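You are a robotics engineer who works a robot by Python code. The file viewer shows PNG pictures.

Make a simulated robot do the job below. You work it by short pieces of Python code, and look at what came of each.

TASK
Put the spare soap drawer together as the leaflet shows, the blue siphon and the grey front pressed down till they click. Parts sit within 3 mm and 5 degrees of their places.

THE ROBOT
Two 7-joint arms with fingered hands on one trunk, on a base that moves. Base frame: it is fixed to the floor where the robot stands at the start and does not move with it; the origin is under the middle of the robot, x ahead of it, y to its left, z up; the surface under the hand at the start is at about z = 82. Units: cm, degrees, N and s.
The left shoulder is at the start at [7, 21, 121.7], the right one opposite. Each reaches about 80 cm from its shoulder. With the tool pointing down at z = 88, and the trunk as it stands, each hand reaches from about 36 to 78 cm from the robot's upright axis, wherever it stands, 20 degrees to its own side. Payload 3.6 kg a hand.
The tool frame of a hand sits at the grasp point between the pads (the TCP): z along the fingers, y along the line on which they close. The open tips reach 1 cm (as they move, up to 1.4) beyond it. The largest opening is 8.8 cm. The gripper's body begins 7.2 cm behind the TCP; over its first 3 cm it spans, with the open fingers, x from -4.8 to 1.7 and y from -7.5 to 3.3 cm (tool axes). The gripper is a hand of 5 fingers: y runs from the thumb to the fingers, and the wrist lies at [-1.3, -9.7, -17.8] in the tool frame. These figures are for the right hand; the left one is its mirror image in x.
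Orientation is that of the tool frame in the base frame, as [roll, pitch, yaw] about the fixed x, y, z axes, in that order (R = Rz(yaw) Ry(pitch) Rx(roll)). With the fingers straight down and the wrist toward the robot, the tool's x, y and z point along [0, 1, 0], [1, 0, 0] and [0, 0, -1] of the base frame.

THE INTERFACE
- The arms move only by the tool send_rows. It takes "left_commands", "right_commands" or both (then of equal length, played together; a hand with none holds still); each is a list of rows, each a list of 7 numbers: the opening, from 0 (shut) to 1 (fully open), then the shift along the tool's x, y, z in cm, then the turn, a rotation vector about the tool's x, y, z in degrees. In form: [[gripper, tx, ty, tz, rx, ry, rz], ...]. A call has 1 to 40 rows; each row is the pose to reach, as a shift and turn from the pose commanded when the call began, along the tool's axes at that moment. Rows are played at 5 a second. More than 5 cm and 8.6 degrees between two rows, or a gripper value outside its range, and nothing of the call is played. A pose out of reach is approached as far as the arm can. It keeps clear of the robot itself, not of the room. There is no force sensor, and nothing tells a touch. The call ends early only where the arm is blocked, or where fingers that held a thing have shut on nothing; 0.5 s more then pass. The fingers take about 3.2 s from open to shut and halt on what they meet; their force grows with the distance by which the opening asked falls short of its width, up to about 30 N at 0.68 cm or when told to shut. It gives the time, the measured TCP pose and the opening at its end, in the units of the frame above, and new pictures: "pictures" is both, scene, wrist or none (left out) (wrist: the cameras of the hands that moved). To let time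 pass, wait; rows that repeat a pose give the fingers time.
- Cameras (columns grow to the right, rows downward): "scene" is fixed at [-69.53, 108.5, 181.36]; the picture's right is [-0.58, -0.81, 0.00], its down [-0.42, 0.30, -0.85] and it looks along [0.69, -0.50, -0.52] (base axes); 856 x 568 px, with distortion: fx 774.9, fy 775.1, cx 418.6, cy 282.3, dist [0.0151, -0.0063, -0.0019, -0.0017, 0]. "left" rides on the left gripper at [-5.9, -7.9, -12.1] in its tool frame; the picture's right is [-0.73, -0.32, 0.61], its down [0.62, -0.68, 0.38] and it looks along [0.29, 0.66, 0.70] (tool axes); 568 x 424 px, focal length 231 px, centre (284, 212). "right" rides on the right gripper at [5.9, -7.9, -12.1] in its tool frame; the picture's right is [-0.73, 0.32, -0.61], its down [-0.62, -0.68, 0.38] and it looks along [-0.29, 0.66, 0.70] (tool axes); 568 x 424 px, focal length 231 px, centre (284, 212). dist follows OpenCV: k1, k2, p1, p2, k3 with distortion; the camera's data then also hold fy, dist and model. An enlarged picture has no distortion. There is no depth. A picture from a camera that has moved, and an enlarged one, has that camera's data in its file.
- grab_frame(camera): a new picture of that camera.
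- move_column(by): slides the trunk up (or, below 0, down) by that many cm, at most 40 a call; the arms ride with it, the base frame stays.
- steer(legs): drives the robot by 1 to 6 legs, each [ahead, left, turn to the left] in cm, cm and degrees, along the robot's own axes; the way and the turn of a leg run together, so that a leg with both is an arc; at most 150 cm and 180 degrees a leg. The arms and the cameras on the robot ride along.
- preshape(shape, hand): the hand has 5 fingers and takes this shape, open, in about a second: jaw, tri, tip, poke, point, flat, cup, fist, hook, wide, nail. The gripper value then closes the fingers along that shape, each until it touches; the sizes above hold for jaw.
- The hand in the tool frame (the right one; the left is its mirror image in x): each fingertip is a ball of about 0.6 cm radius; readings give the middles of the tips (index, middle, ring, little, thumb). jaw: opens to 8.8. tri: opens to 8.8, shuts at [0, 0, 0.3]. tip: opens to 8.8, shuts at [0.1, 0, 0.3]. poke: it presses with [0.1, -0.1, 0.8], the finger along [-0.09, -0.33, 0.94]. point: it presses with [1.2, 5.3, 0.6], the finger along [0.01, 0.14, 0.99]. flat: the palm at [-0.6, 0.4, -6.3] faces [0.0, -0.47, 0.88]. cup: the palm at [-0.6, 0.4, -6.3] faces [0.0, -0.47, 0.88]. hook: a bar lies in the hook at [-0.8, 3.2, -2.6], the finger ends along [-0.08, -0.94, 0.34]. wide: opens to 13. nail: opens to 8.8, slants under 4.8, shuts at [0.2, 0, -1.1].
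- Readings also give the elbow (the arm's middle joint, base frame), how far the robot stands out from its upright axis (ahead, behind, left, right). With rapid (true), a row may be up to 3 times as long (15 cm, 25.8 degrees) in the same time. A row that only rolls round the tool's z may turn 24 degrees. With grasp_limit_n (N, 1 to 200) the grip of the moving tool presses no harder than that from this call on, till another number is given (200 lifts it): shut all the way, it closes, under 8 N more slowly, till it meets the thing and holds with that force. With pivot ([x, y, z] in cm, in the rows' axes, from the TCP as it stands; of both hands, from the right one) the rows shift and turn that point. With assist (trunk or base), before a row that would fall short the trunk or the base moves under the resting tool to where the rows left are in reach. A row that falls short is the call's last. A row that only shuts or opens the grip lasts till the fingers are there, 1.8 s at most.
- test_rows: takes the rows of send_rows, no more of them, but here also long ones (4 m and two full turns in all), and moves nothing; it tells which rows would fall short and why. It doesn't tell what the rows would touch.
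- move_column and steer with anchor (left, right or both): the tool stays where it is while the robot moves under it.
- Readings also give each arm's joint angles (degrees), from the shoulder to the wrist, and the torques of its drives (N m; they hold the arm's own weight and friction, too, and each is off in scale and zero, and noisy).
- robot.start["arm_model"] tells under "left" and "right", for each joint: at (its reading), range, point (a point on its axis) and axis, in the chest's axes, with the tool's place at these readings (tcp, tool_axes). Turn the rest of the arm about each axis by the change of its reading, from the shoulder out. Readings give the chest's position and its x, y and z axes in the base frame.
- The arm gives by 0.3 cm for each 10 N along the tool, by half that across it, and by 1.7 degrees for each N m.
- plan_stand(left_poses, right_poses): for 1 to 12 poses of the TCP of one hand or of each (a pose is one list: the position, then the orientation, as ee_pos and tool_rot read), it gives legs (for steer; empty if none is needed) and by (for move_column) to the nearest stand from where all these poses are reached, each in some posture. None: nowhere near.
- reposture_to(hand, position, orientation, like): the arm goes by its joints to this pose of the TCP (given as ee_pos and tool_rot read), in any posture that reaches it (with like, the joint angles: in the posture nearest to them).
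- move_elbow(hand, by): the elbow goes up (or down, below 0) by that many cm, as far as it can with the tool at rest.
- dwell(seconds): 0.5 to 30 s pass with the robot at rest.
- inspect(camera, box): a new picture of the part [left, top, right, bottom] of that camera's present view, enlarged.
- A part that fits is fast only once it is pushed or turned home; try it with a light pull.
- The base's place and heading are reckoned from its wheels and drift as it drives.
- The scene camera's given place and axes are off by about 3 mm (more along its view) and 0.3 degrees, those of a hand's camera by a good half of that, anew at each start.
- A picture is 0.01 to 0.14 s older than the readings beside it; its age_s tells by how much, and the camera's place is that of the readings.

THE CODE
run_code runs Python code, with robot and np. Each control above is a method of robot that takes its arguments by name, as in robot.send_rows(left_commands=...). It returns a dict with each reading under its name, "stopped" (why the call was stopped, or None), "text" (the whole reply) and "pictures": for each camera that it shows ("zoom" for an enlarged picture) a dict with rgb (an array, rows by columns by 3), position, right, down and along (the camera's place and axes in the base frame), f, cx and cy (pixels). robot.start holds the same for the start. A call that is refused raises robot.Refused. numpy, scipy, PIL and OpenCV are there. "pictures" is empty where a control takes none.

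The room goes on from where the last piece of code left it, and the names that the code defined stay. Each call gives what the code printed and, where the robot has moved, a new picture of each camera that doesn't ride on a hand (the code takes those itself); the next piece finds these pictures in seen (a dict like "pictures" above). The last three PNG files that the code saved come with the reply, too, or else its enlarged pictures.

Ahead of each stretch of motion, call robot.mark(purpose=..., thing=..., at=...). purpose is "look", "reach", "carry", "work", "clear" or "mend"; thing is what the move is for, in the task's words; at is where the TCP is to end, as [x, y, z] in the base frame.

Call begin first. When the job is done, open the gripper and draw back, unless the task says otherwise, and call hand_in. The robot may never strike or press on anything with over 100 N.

Request:
begin()

```text
The code runs in /workdir/runs/start0.
t: 0.0
left_ee_pos: [36.11, 42.16, 113.25]
left_tool_rot: [-180.0, 0.1, 89.9]
left_gripper_width: 8.77
left_shape: jaw
left_fingertips: [[-0.47, 4.9, 0.18], [0.91, 4.99, 0.37], [2.29, 5.04, 0.0], [3.59, 4.8, -1.61], [0.04, -5.02, 0.14]]
left_joint angles: [-60.5, 71.7, 87.5, 129.4, 85.7, -81.0, 21.3]
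left_joint torques: [2.99, 5.66, 5.22, -0.52, -0.21, 0.38, 0.05]
left_elbow: [1.17, 51.08, 118.04]
right_ee_pos: [54.37, 3.36, 107.51]
right_tool_rot: [-179.9, 0.1, 90.0]
right_gripper_width: 8.77
right_shape: jaw
right_fingertips: [[0.54, 4.91, 0.24], [-0.89, 4.97, 0.32], [-2.32, 5.02, 0.04], [-3.56, 4.73, -1.61], [0.04, -4.99, 0.09]]
right_joint angles: [100.7, 15.3, -95.9, 96.7, 62.9, -80.9, 85.0]
right_joint torques: [14.6, -0.32, 6.63, -1.19, -0.5, -0.03, 0.01]
right_elbow: [37.18, -26.37, 126.77]
trunk travel left (down, up): [-75.3, 18.7]
robot x, y, heading: [0.14, 0.05, -0.1]
stands out: [60.8, 26.7, 57.3, 31.8]
chest position: [0.26, 0.13, 121.66]
chest axes: [[1.0, 0.0, -0.0021], [0.0, 1.0, -0.0016], [0.0021, 0.0016, 1.0]]
at 0 s; pictures: scene
```

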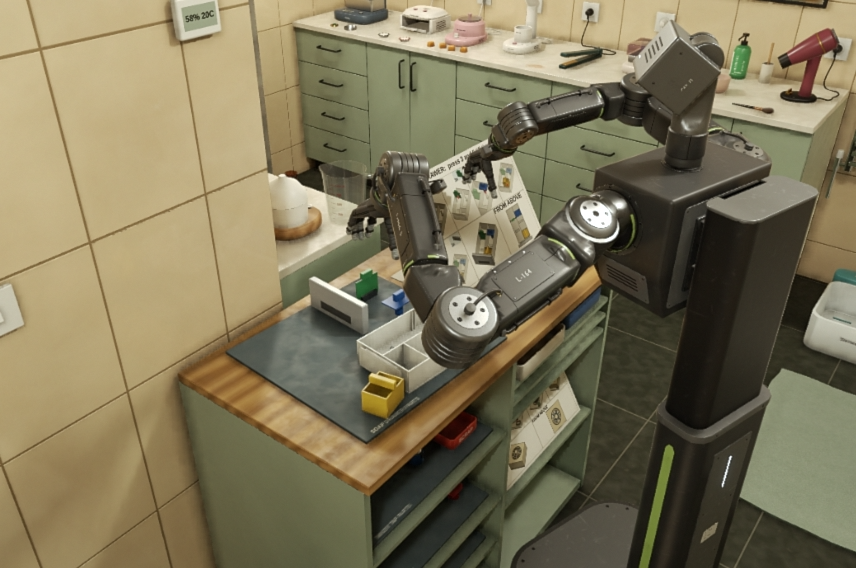

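```python
from PIL import Image
import json
print(robot.start.keys())
def save(p,name):
    Image.fromarray(p['rgb']).save(name)
L=robot.grab_frame(camera='left'); R=robot.grab_frame(camera='right')
print(L['pictures'].keys())
pl=L['pictures']['left']; pr=R['pictures']['right']
print({k:v for k,v in pl.items() if k!='rgb'})
print({k:v for k,v in pr.items() if k!='rgb'})
Image.fromarray(pl['rgb']).resize((1136,848),Image.LANCZOS).save('l.png'); Image.fromarray(pr['rgb']).resize((1136,848),Image.LANCZOS).save('r.png')
z=robot.inspect(camera='scene',box=[280,240,480,440]); save(z['pictures']['zoom'],'z.png')
print({k:v for k,v in z['pictures']['zoom'].items() if k!='rgb'})
print(robot.start['arm_model'])
```

```text
dict_keys(['stopped', 'text', 't', 'left_ee_pos', 'left_tool_rot', 'left_gripper_width', 'left_shape', 'left_fingertips', 'left_joint angles', 'left_joint torques', 'left_elbow', 'right_ee_pos', 'right_tool_rot', 'right_gripper_width', 'right_shape', 'right_fingertips', 'right_joint angles', 'right_joint torques', 'right_elbow', 'trunk travel left (down, up)', 'robot x, y, heading', 'stands out', 'chest position', 'chest axes', 'pictures', 'arm_model'])
dict_keys(['left'])
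{'position': array([ 28.24,  36.41, 125.48]), 'right': array([-0.3247, -0.7258, -0.6065]), 'down': array([-0.6804,  0.6246, -0.3832]), 'along': array([ 0.6569,  0.2883, -0.6967]), 'f': 231.1, 'cx': 284.0, 'cy': 212.0, 'age_s': 0.023}
{'position': array([ 46.41,   9.25, 119.51]), 'right': array([ 0.3229, -0.7253,  0.6081]), 'down': array([-0.6817, -0.6239, -0.3821]), 'along': array([ 0.6565, -0.2912, -0.6959]), 'f': 231.1, 'cx': 284.0, 'cy': 212.0, 'age_s': 0.027}
{'position': array([-69.53, 108.5 , 181.36]), 'right': array([-0.5828, -0.8126,  0.    ]), 'down': array([-0.425 ,  0.3048, -0.8524]), 'along': array([ 0.6927, -0.4967, -0.523 ]), 'f': 2202.2, 'cx': 537.2, 'cy': 120.0, 'age_s': 0.078}
{'left': {'at': [-60.54, 71.66, 87.49, 129.45, 85.67, -80.96, 21.34], 'range': [[-66.0, 170.0], [-23.0, 147.0], [-147.0, 147.0], [2.0, 144.0], [-164.0, 164.0], [-81.0, 81.0], [-172.0, 172.0]], 'point': [[6.74, 14.04, 0.05], [6.74, 20.84, 0.06], [4.22, 29.57, -1.35], [0.81, 50.87, -3.4], [9.47, 50.23, 1.05], [25.86, 43.08, 9.57], [29.18, 43.08, 5.19]], 'axis': [[0.0, -1.0, -0.0016], [0.4936, 0.0014, -0.8697], [0.2737, -0.9494, 0.1538], [0.457, -0.0124, -0.8894], [-0.8274, 0.361, -0.4302], [-0.2909, -0.9308, -0.2215], [-0.6044, -0.0007, 0.7967]], 'slides': [False, False, False, False, False, False, False], 'tcp': [35.6, 41.84, -8.18], 'tool_axes': [[0.001, 1.0, 0.0016], [1.0, -0.001, 0.0032], [0.0032, 0.0016, -1.0]]}, 'right': {'at': [100.68, 15.26, -95.94, 96.68, 62.88, -80.89, 84.98], 'range': [[-66.0, 170.0], [-23.0, 147.0], [-147.0, 147.0], [2.0, 144.0], [-164.0, 164.0], [-81.0, 81.0], [-172.0, 172.0]], 'point': [[6.74, -14.43, 0.01], [6.74, -21.22, 0.0], [15.46, -23.65, 1.66], [36.62, -26.51, 5.38], [40.99, -17.78, 5.22], [44.24, 1.7, 3.8], [47.57, 1.71, -0.59]], 'axis': [[0.0,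 -1.0, -0.0016], [0.1874, 0.0016, -0.9823], [0.9477, -0.2635, 0.1804], [-0.1596, 0.0983, 0.9823], [0.1645, 0.9838, -0.0717], [0.7936, -0.0888, 0.6019], [0.6044, 0.0018, -0.7967]], 'slides': [False, False, False, False, False, False, False], 'tcp': [53.99, 3.0, -13.95], 'tool_axes': [[0.0, 1.0, 0.0022], [1.0, 0.0, 0.0033], [0.0033, 0.0022, -1.0]]}}
at 0 s; pictures: l.png, r.png, z.png
```

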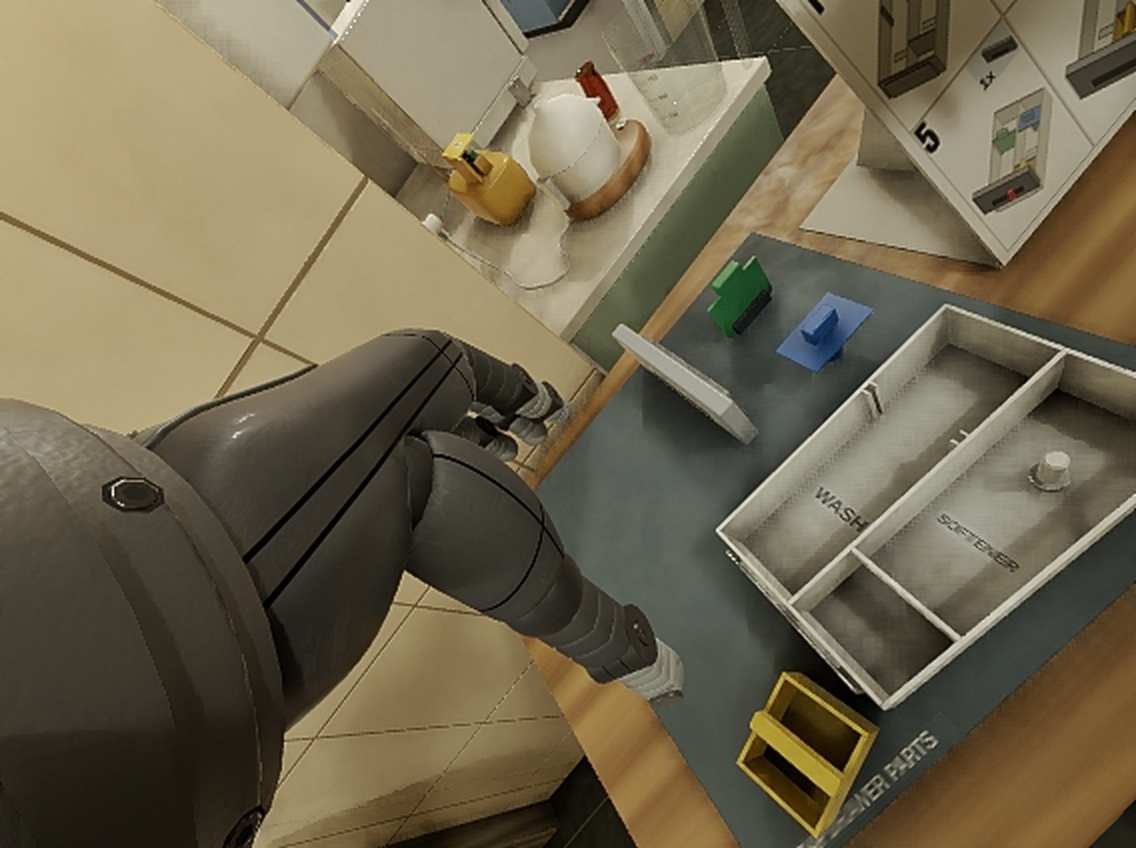

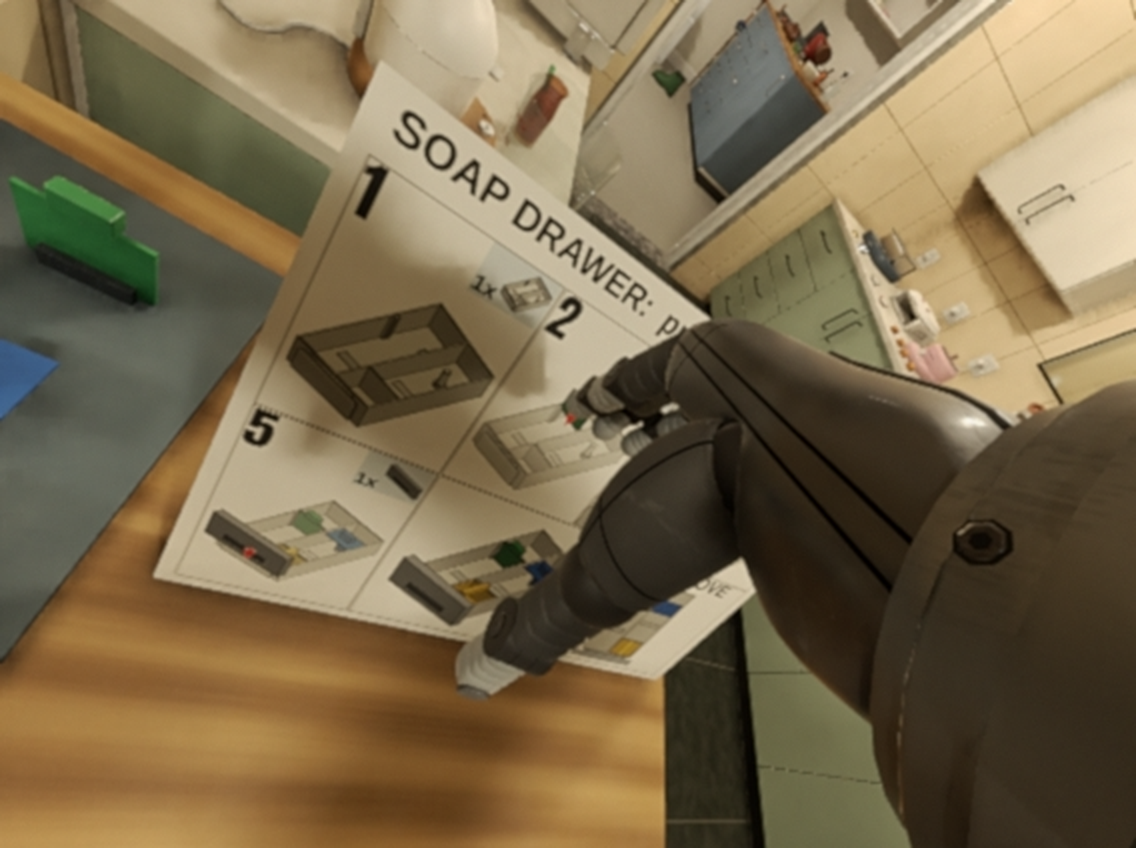

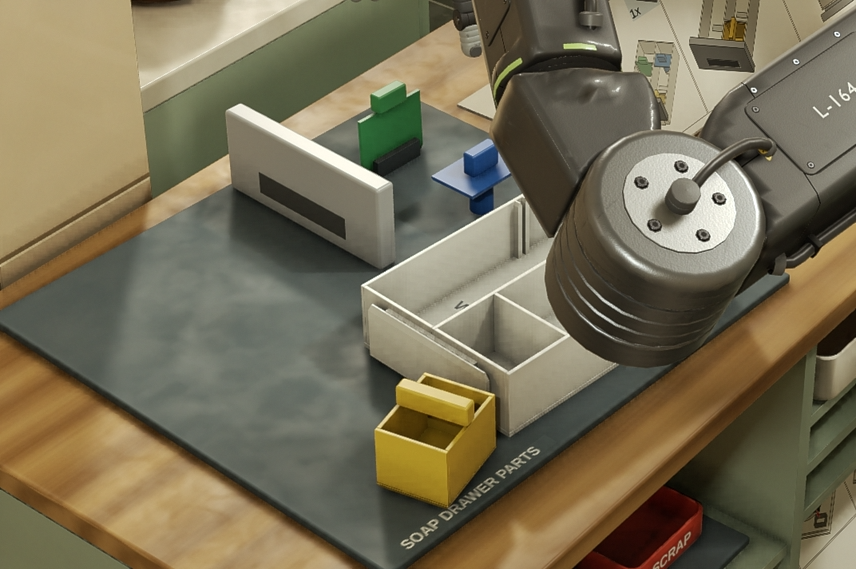

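```python
def zoom(cam,box,name):
    z=robot.inspect(camera=cam,box=box)['pictures']['zoom']; save(z,name); return z
z1=zoom('scene',[420,135,560,290],'a.png')
z2=zoom('right',[70,130,330,330],'b.png')
z3=zoom('right',[190,220,390,370],'c.png')
print(z1['rgb'].shape,z2['rgb'].shape)
```

```text
(569, 856, 3) (424, 568, 3)
at 0 s; pictures: a.png, b.png, c.png
```

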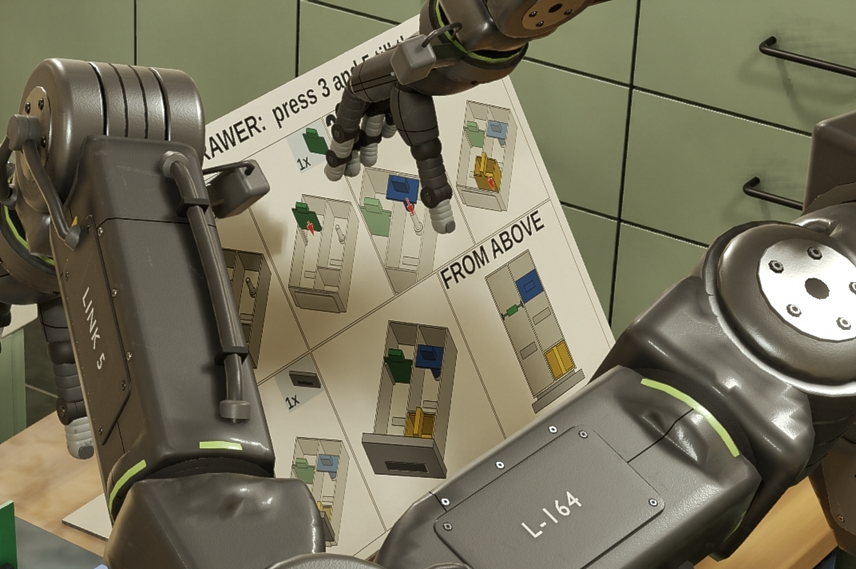

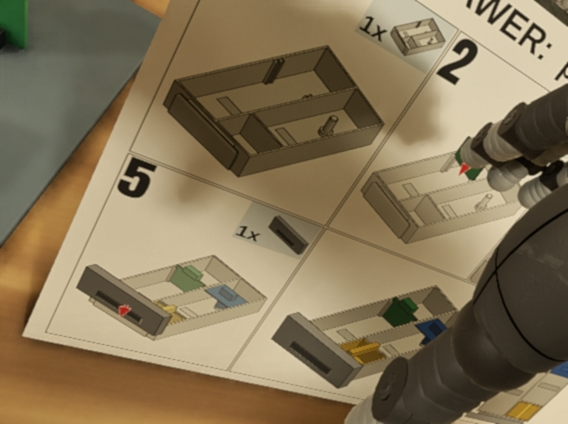

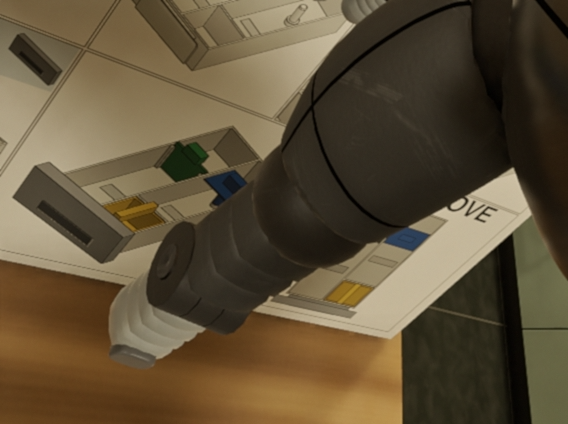

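```python
def zoomup(cam,box,name,s=1.5):
    z=robot.inspect(camera=cam,box=box)['pictures']['zoom']
    im=Image.fromarray(z['rgb']); im=im.resize((int(im.width*s),int(im.height*s)),Image.LANCZOS); im.save(name); return z
z1=zoomup('scene',[465,190,545,270],'a.png')
z2=zoomup('scene',[440,150,520,230],'b.png')
z3=zoomup('right',[90,220,210,300],'c.png',2)
print(z1['f'],z2['f'],z3['f'])
```

```text
5512.3 5518.1 1093.7
at 0 s; pictures: a.png, b.png, c.png
```

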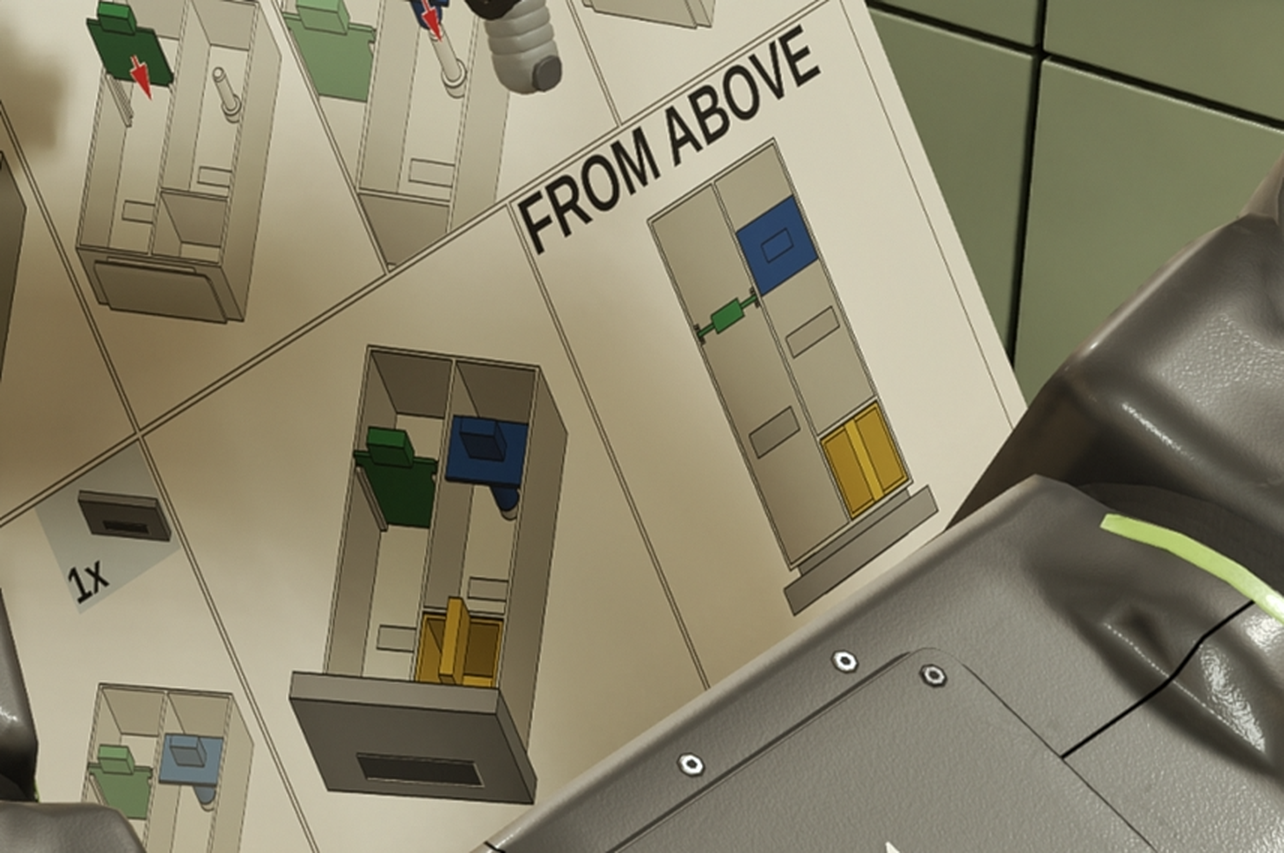

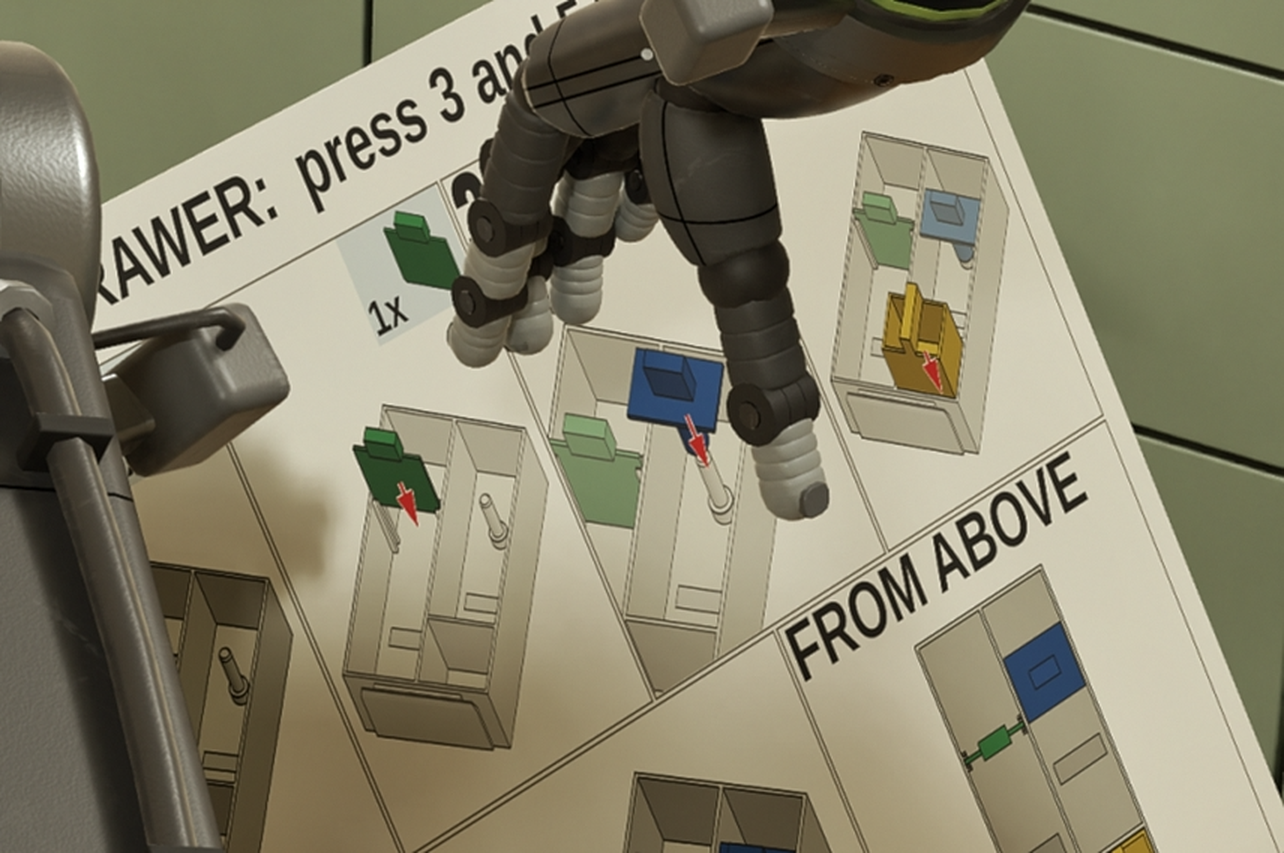

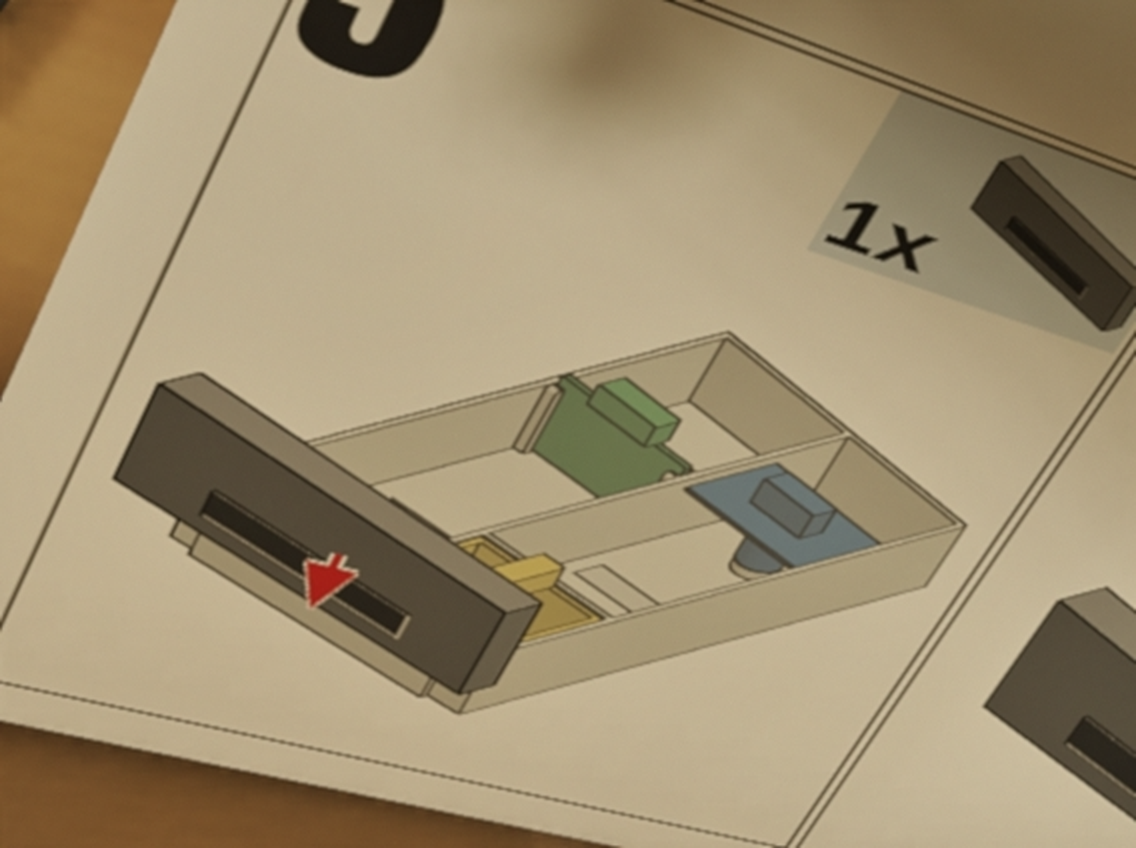

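```python
S={}
S['tray']=zoomup('scene',[345,300,445,400],'a.png')
S['front']=zoomup('scene',[295,255,395,345],'b.png')
S['cup']=zoomup('scene',[340,340,430,430],'c.png')
for k in S: print(k,S[k]['f'],S[k]['cx'],S[k]['cy'],S[k]['rgb'].shape)
```

```text
tray 4404.4 561.8 -100.8 (569, 856, 3)
front 4896.5 892.6 172.2 (569, 856, 3)
cup 4892.1 639.6 -364.2 (569, 856, 3)
at 0 s; pictures: a.png, b.png, c.png
```

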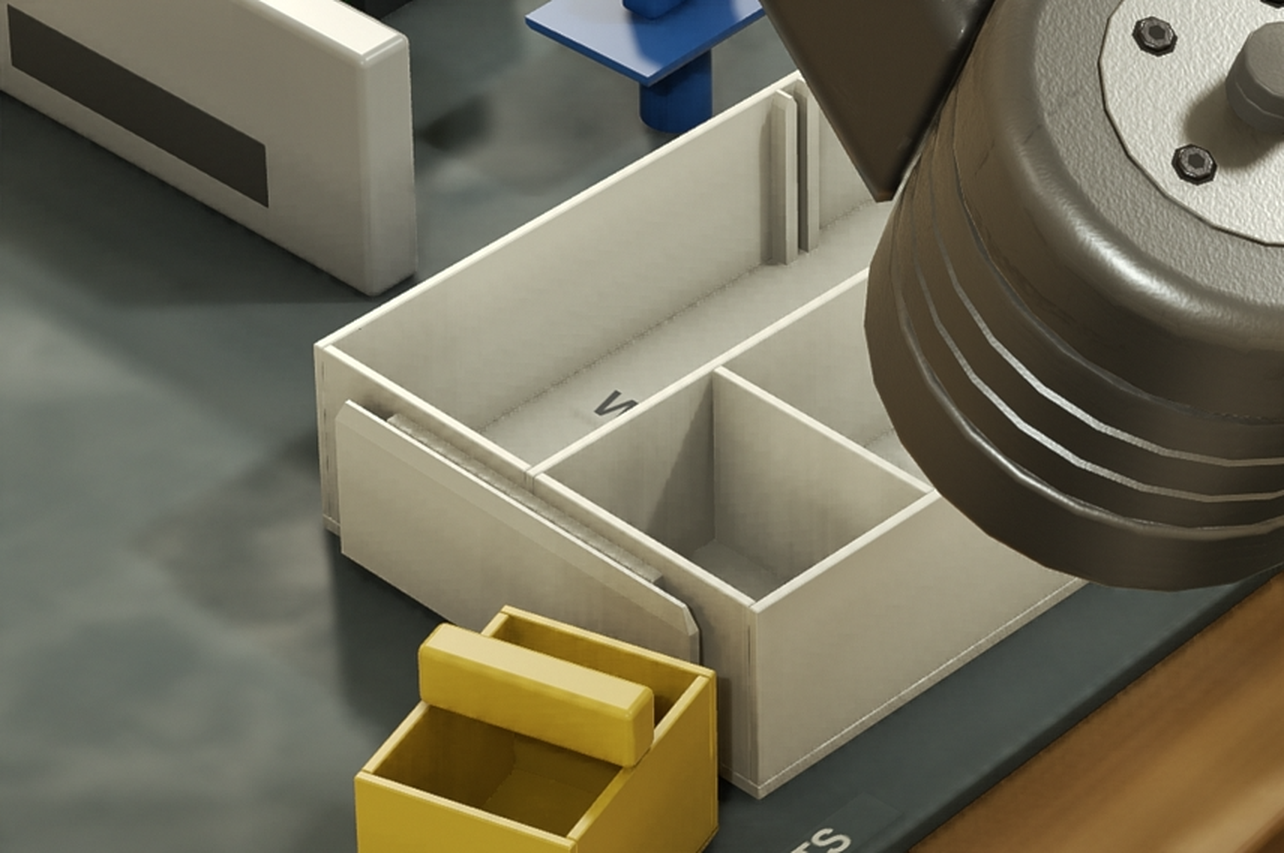

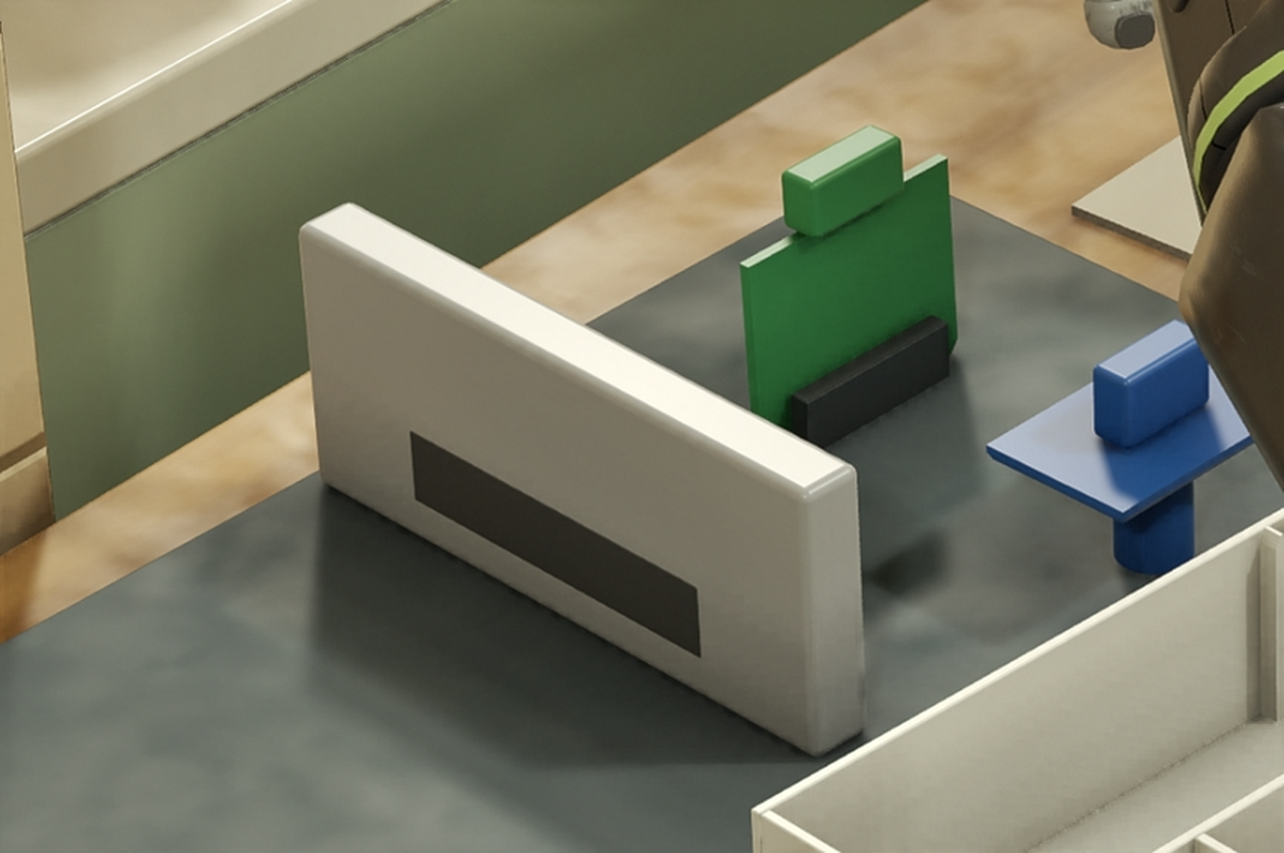

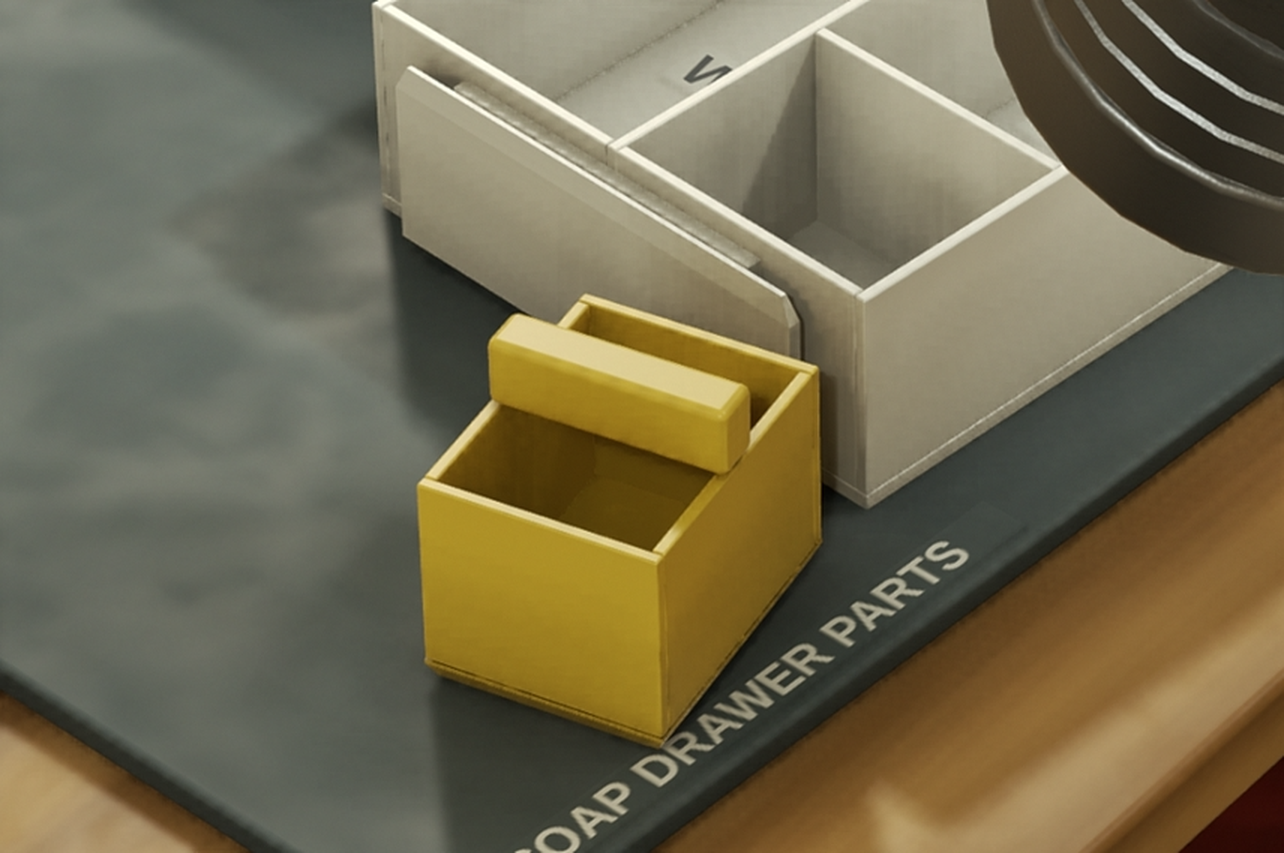

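```python
Lz={}
Lz['tray']=zoomup('left',[350,200,490,360],'a.png',2)
Lz['parts']=zoomup('left',[300,115,445,225],'b.png',2)
Lz['cup']=zoomup('left',[355,325,455,424],'c.png',2)
for k in Lz: print(k,{a:b for a,b in Lz[k].items() if a!='rgb'})
```

```text
tray {'position': array([ 28.24,  36.41, 125.48]), 'right': array([-0.3247, -0.7258, -0.6065]), 'down': array([-0.6804,  0.6246, -0.3832]), 'along': array([ 0.6569,  0.2883, -0.6967]), 'f': 612.3, 'cx': -76.4, 'cy': 31.8, 'age_s': 0.023}
parts {'position': array([ 28.24,  36.41, 125.48]), 'right': array([-0.3247, -0.7258, -0.6065]), 'down': array([-0.6804,  0.6246, -0.3832]), 'along': array([ 0.6569,  0.2883, -0.6967]), 'f': 890.6, 'cx': -57.1, 'cy': 373.9, 'age_s': 0.023}
cup {'position': array([ 28.24,  36.41, 125.48]), 'right': array([-0.3247, -0.7258, -0.6065]), 'down': array([-0.6804,  0.6246, -0.3832]), 'along': array([ 0.6569,  0.2883, -0.6967]), 'f': 989.6, 'cx': -234.2, 'cy': -484.0, 'age_s': 0.023}
at 0 s; pictures: a.png, b.png, c.png
```

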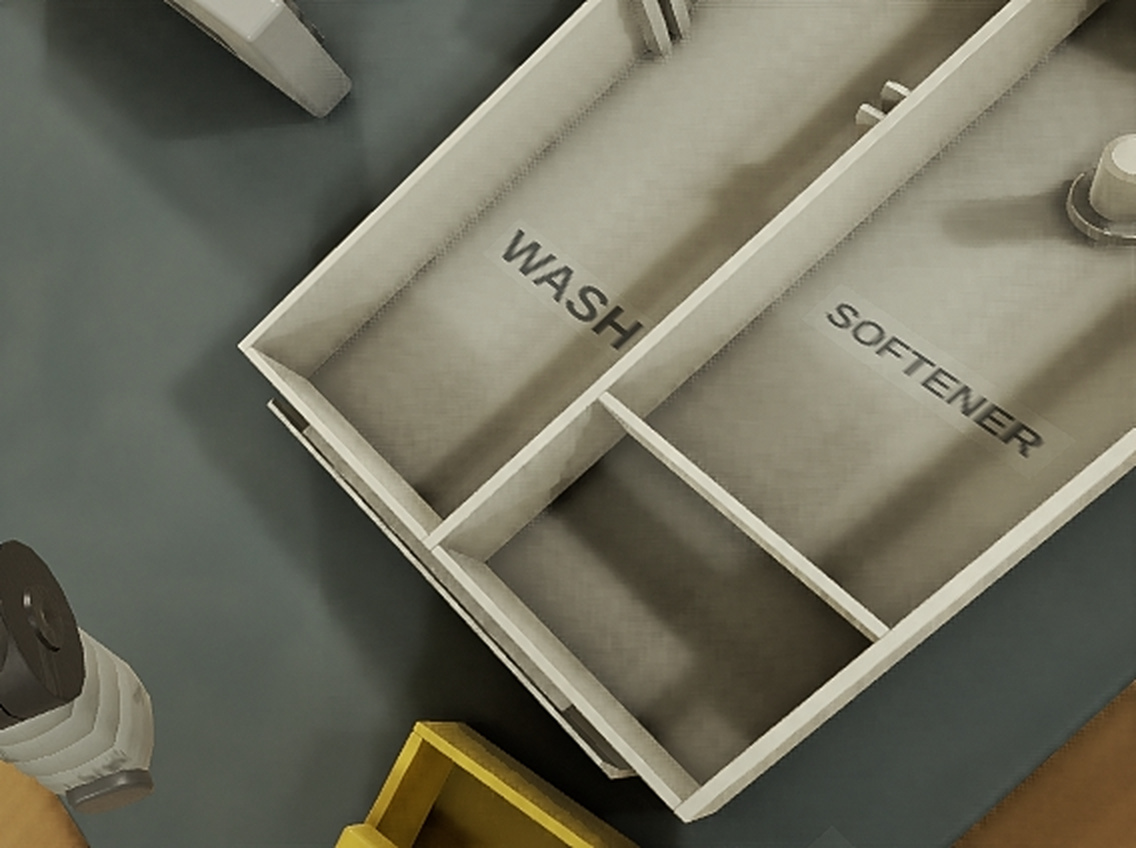

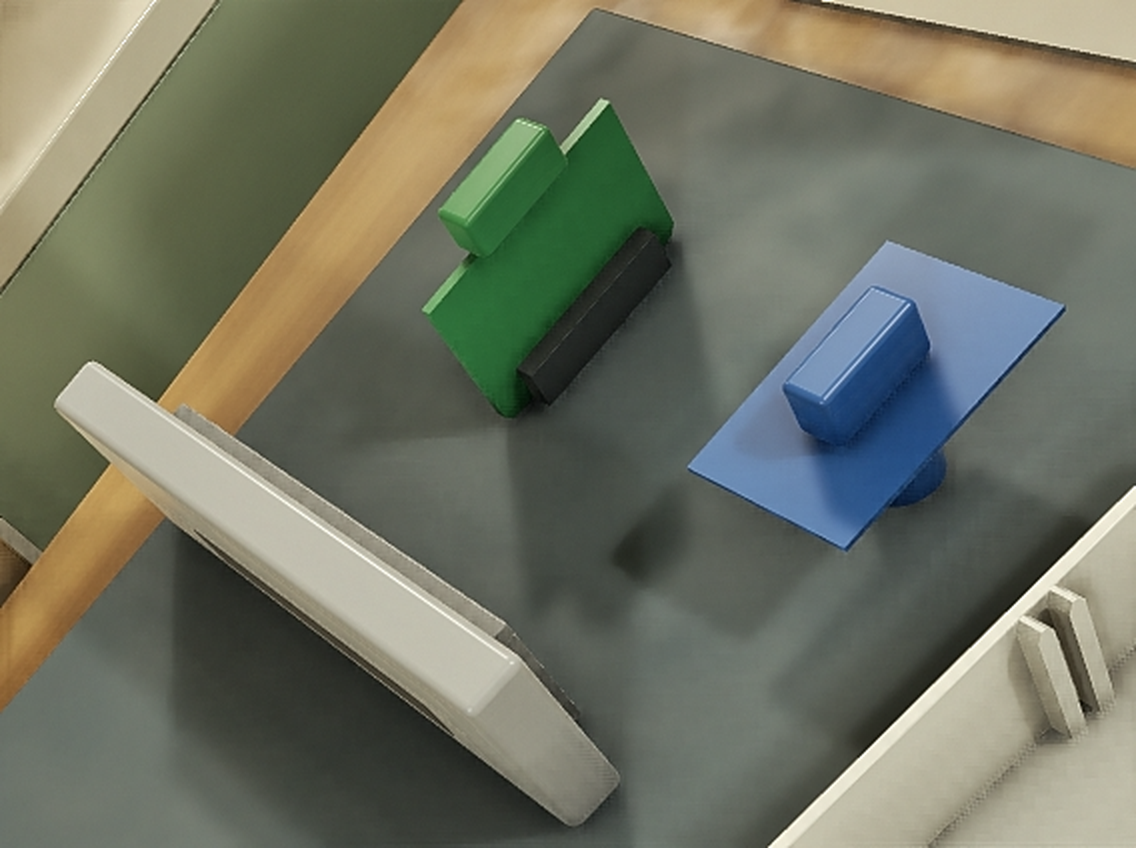

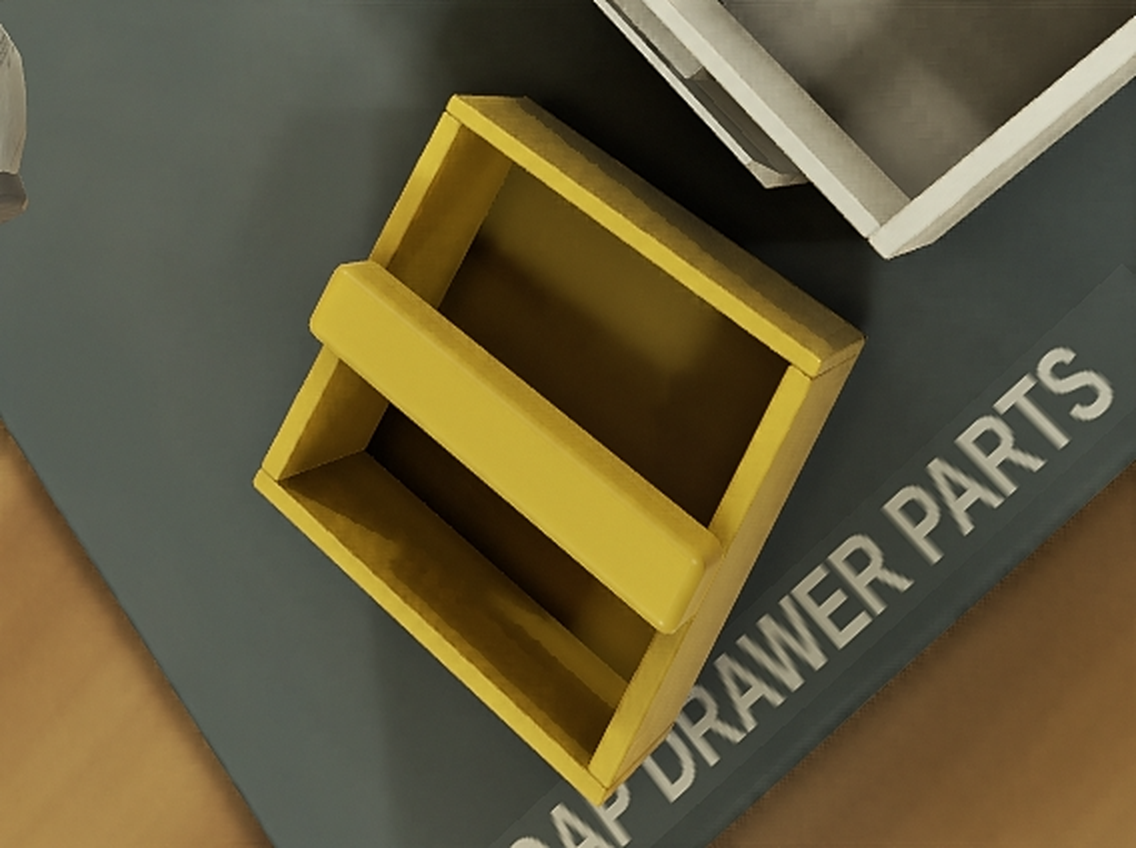

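```python
Lz['rear']=zoomup('left',[420,145,568,265],'a.png',2)
Lz['gb']=zoomup('left',[345,120,445,195],'b.png',2)
Rz={}
Rz['green']=zoomup('right',[0,75,110,215],'c.png',2)
```

```text
at 0 s; pictures: a.png, b.png, c.png
```

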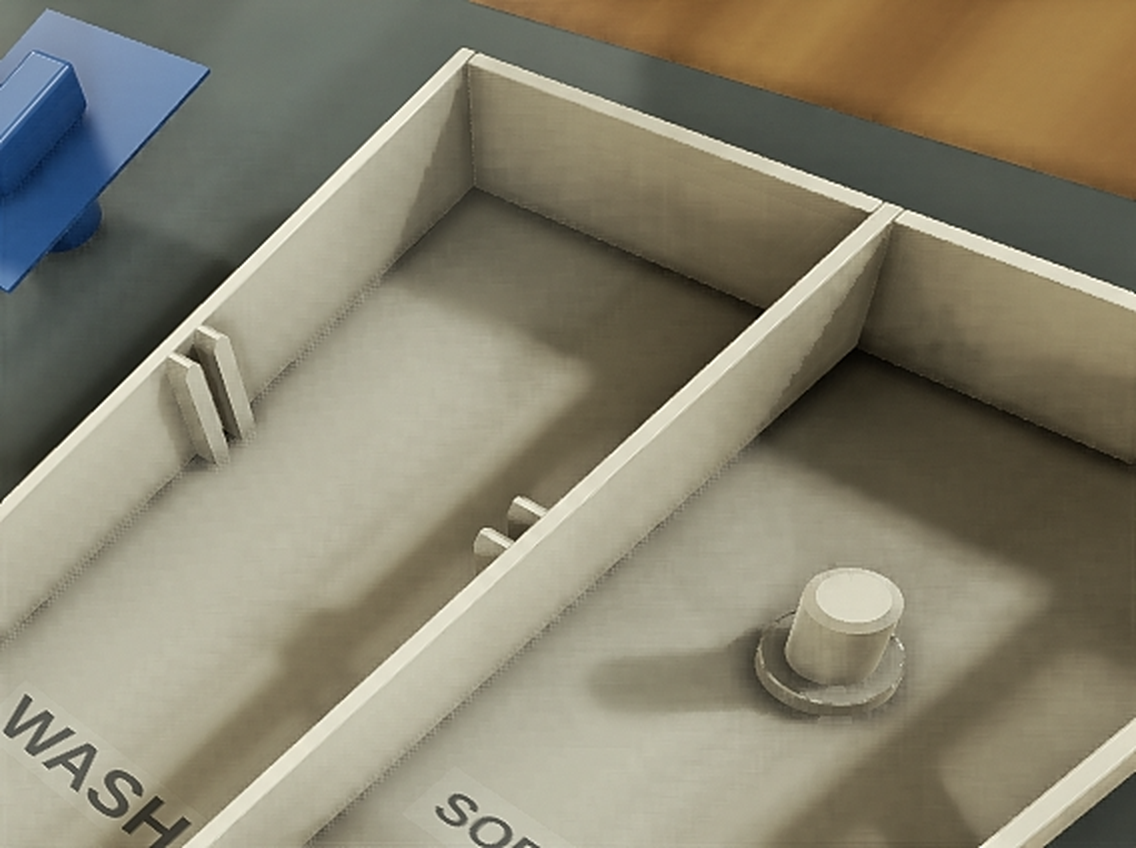

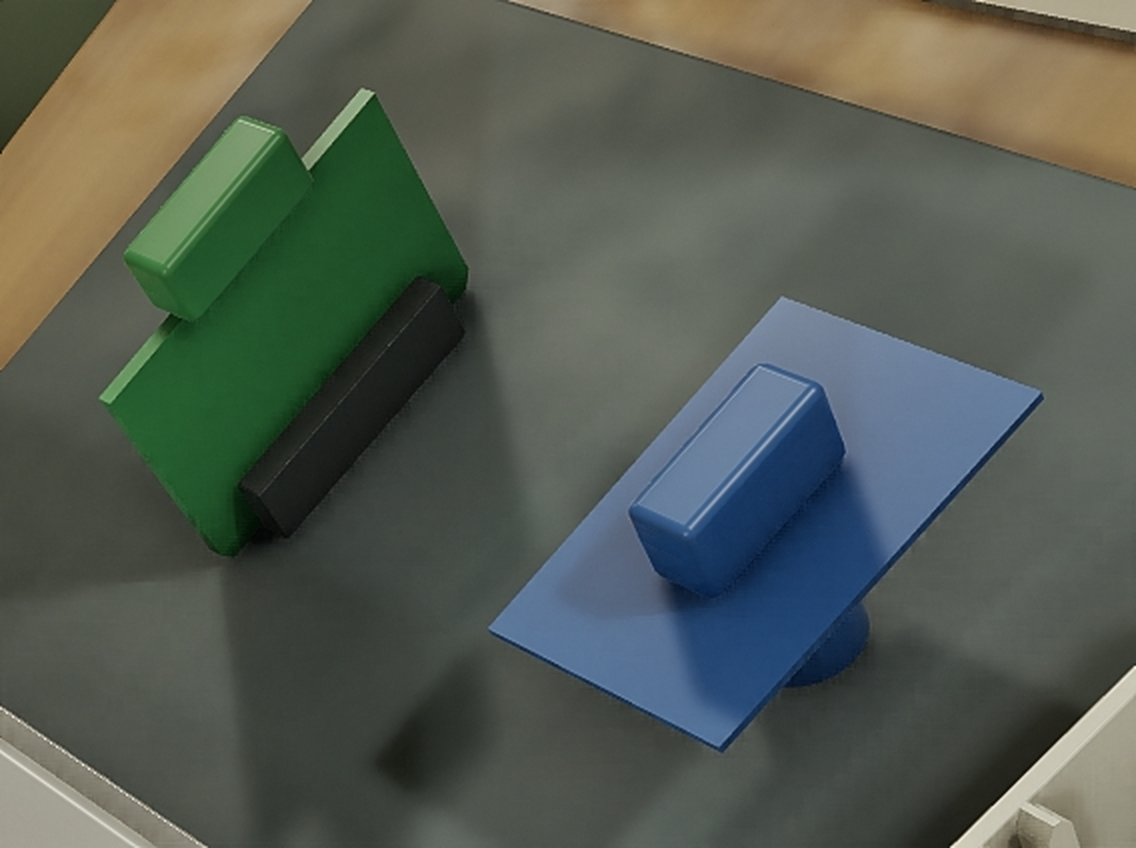

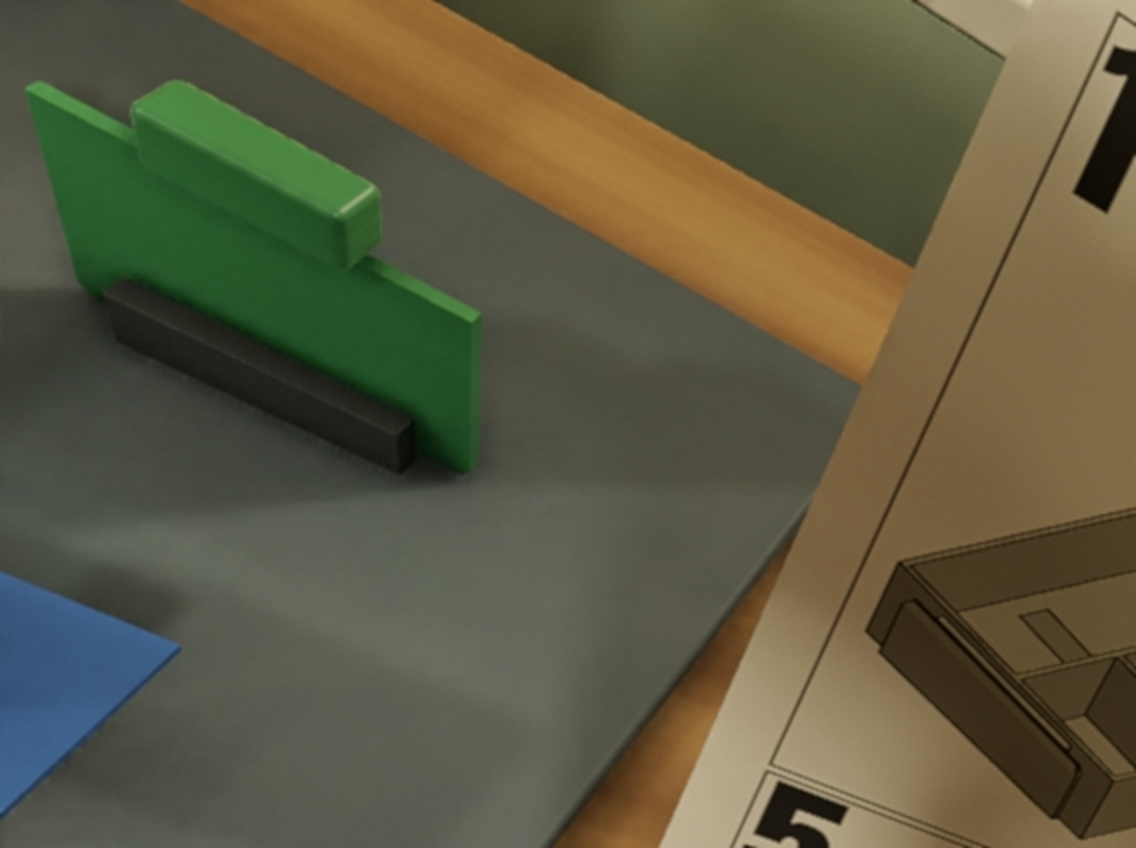

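```python
from scipy.spatial.transform import Rotation as Rot
from scipy.optimize import least_squares
np.set_printoptions(precision=2,suppress=True,linewidth=160)
def camR(p):
    M=np.array([p['right'],p['down'],p['along']],float).T
    U,_,Vt=np.linalg.svd(M); return U@Vt
def ray(p,uv,s):
    d=camR(p)@np.array([(uv[0]/s-p['cx'])/p['f'],(uv[1]/s-p['cy'])/p['f'],1]); return np.array(p['position'],float),d/np.linalg.norm(d)
def tri(*rs):
    A=np.zeros((3,3));b=np.zeros(3)
    for o,d in rs:
        P=np.eye(3)-np.outer(d,d);A+=P;b+=P@o
    X=np.linalg.solve(A,b)
    return X,[round(float(np.linalg.norm(np.cross(X-o,d))),2) for o,d in rs]
def onz(r,z):
    o,d=r; return o+d*(z-o[2])/d[2]
def proj(p,X,s=1):
    c=(np.atleast_2d(X)-p['position'])@camR(p)
    return np.c_[c[:,0]/c[:,2]*p['f']+p['cx'],c[:,1]/c[:,2]*p['f']+p['cy']]*s
obs0={
'T1':[(S['tray'],(315,345),1.5),(Lz['tray'],(238,345),2)],
'T2':[(S['tray'],(757,611),1.5),(Lz['cup'],(888,259),2)],
'T2b':[(S['tray'],(760,798),1.5),(Lz['cup'],(934,241),2)],
'Tin':[(S['tray'],(714,373),1.5),(Lz['tray'],(600,399),2)],
'Tin2':[(S['tray'],(926,493),1.5),(Lz['tray'],(877,640),2)],
'B1':[(S['front'],(987,446),1.5),(Lz['gb'],(488,628),2)],
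'B2':[(S['front'],(1121,515),1.5),(Lz['gb'],(721,747),2)],
'B4':[(Rz['green'],(181,647),2),(Lz['gb'],(782,296),2)],
'G1':[(S['front'],(748,268),1.5),(Lz['gb'],(109,404),2),(Rz['green'],(27,88),2)],
'G2':[(S['front'],(947,158),1.5),(Lz['gb'],(375,92),2),(Rz['green'],(473,323),2)],
'C1':[(S['cup'],(586,294),1.5),(Lz['cup'],(455,95),2)],
'C2':[(S['cup'],(819,367),1.5),(Lz['cup'],(821,360),2)],
'C3':[(S['cup'],(658,561),1.5),(Lz['cup'],(599,806),2)],
'C4':[(S['cup'],(417,485),1.5),(Lz['cup'],(253,484),2)],
'F1':[(S['front'],(299,230),1.5),(Lz['parts'],(53,405),2)],
'F2':[(S['front'],(351,201),1.5),(Lz['parts'],(91,360),2)],
'F3':[(S['front'],(857,464),1.5),(Lz['parts'],(522,658),2)],
'F4':[(S['front'],(806,495),1.5),(Lz['parts'],(471,714),2)],
'F3b':[(S['front'],(864,735),1.5),(Lz['parts'],(622,778),2)],
'F4b':[(S['front'],(816,759),1.5),(Lz['parts'],(574,829),2)],
}
P0={}
for k,v in obs0.items():
    X,e=tri(*[ray(*o) for o in v]);P0[k]=X;print(k,X,e)
```

```text
T1 [43.03 43.78 88.29] [0.35, 0.35]
T2 [28.38 41.08 88.17] [0.33, 0.33]
T2b [28.38 41.04 82.68] [0.33, 0.33]
Tin [36.64 36.57 88.07] [0.34, 0.34]
Tin2 [29.74 35.37 88.13] [0.36, 0.36]
B1 [54.33 30.35 86.61] [0.37, 0.37]
B2 [50.22 29.29 86.39] [0.34, 0.34]
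B4 [56.18 23.95 86.64] [0.01, 0.01]
G1 [61.98 32.23 88.51] [0.44, 0.25, 0.23]
G2 [63.53 25.5  88.51] [0.44, 0.25, 0.22]
C1 [32.46 45.23 87.71] [0.35, 0.35]
C2 [27.7  42.71 87.66] [0.35, 0.35]
C3 [24.49 48.75 87.75] [0.34, 0.34]
C4 [29.25 51.31 87.75] [0.33, 0.33]
F1 [66.85 41.45 90.45] [0.29, 0.29]
F2 [67.18 39.84 90.5 ] [0.26, 0.26]
F3 [50.6  36.14 90.28] [0.3, 0.3]
F4 [50.26 37.73 90.25] [0.32, 0.32]
F3b [50.92 36.13 82.57] [0.36, 0.36]
F4b [50.36 37.8  82.92] [0.38, 0.38]
at 0 s; pictures: none, as the robot has not moved
```

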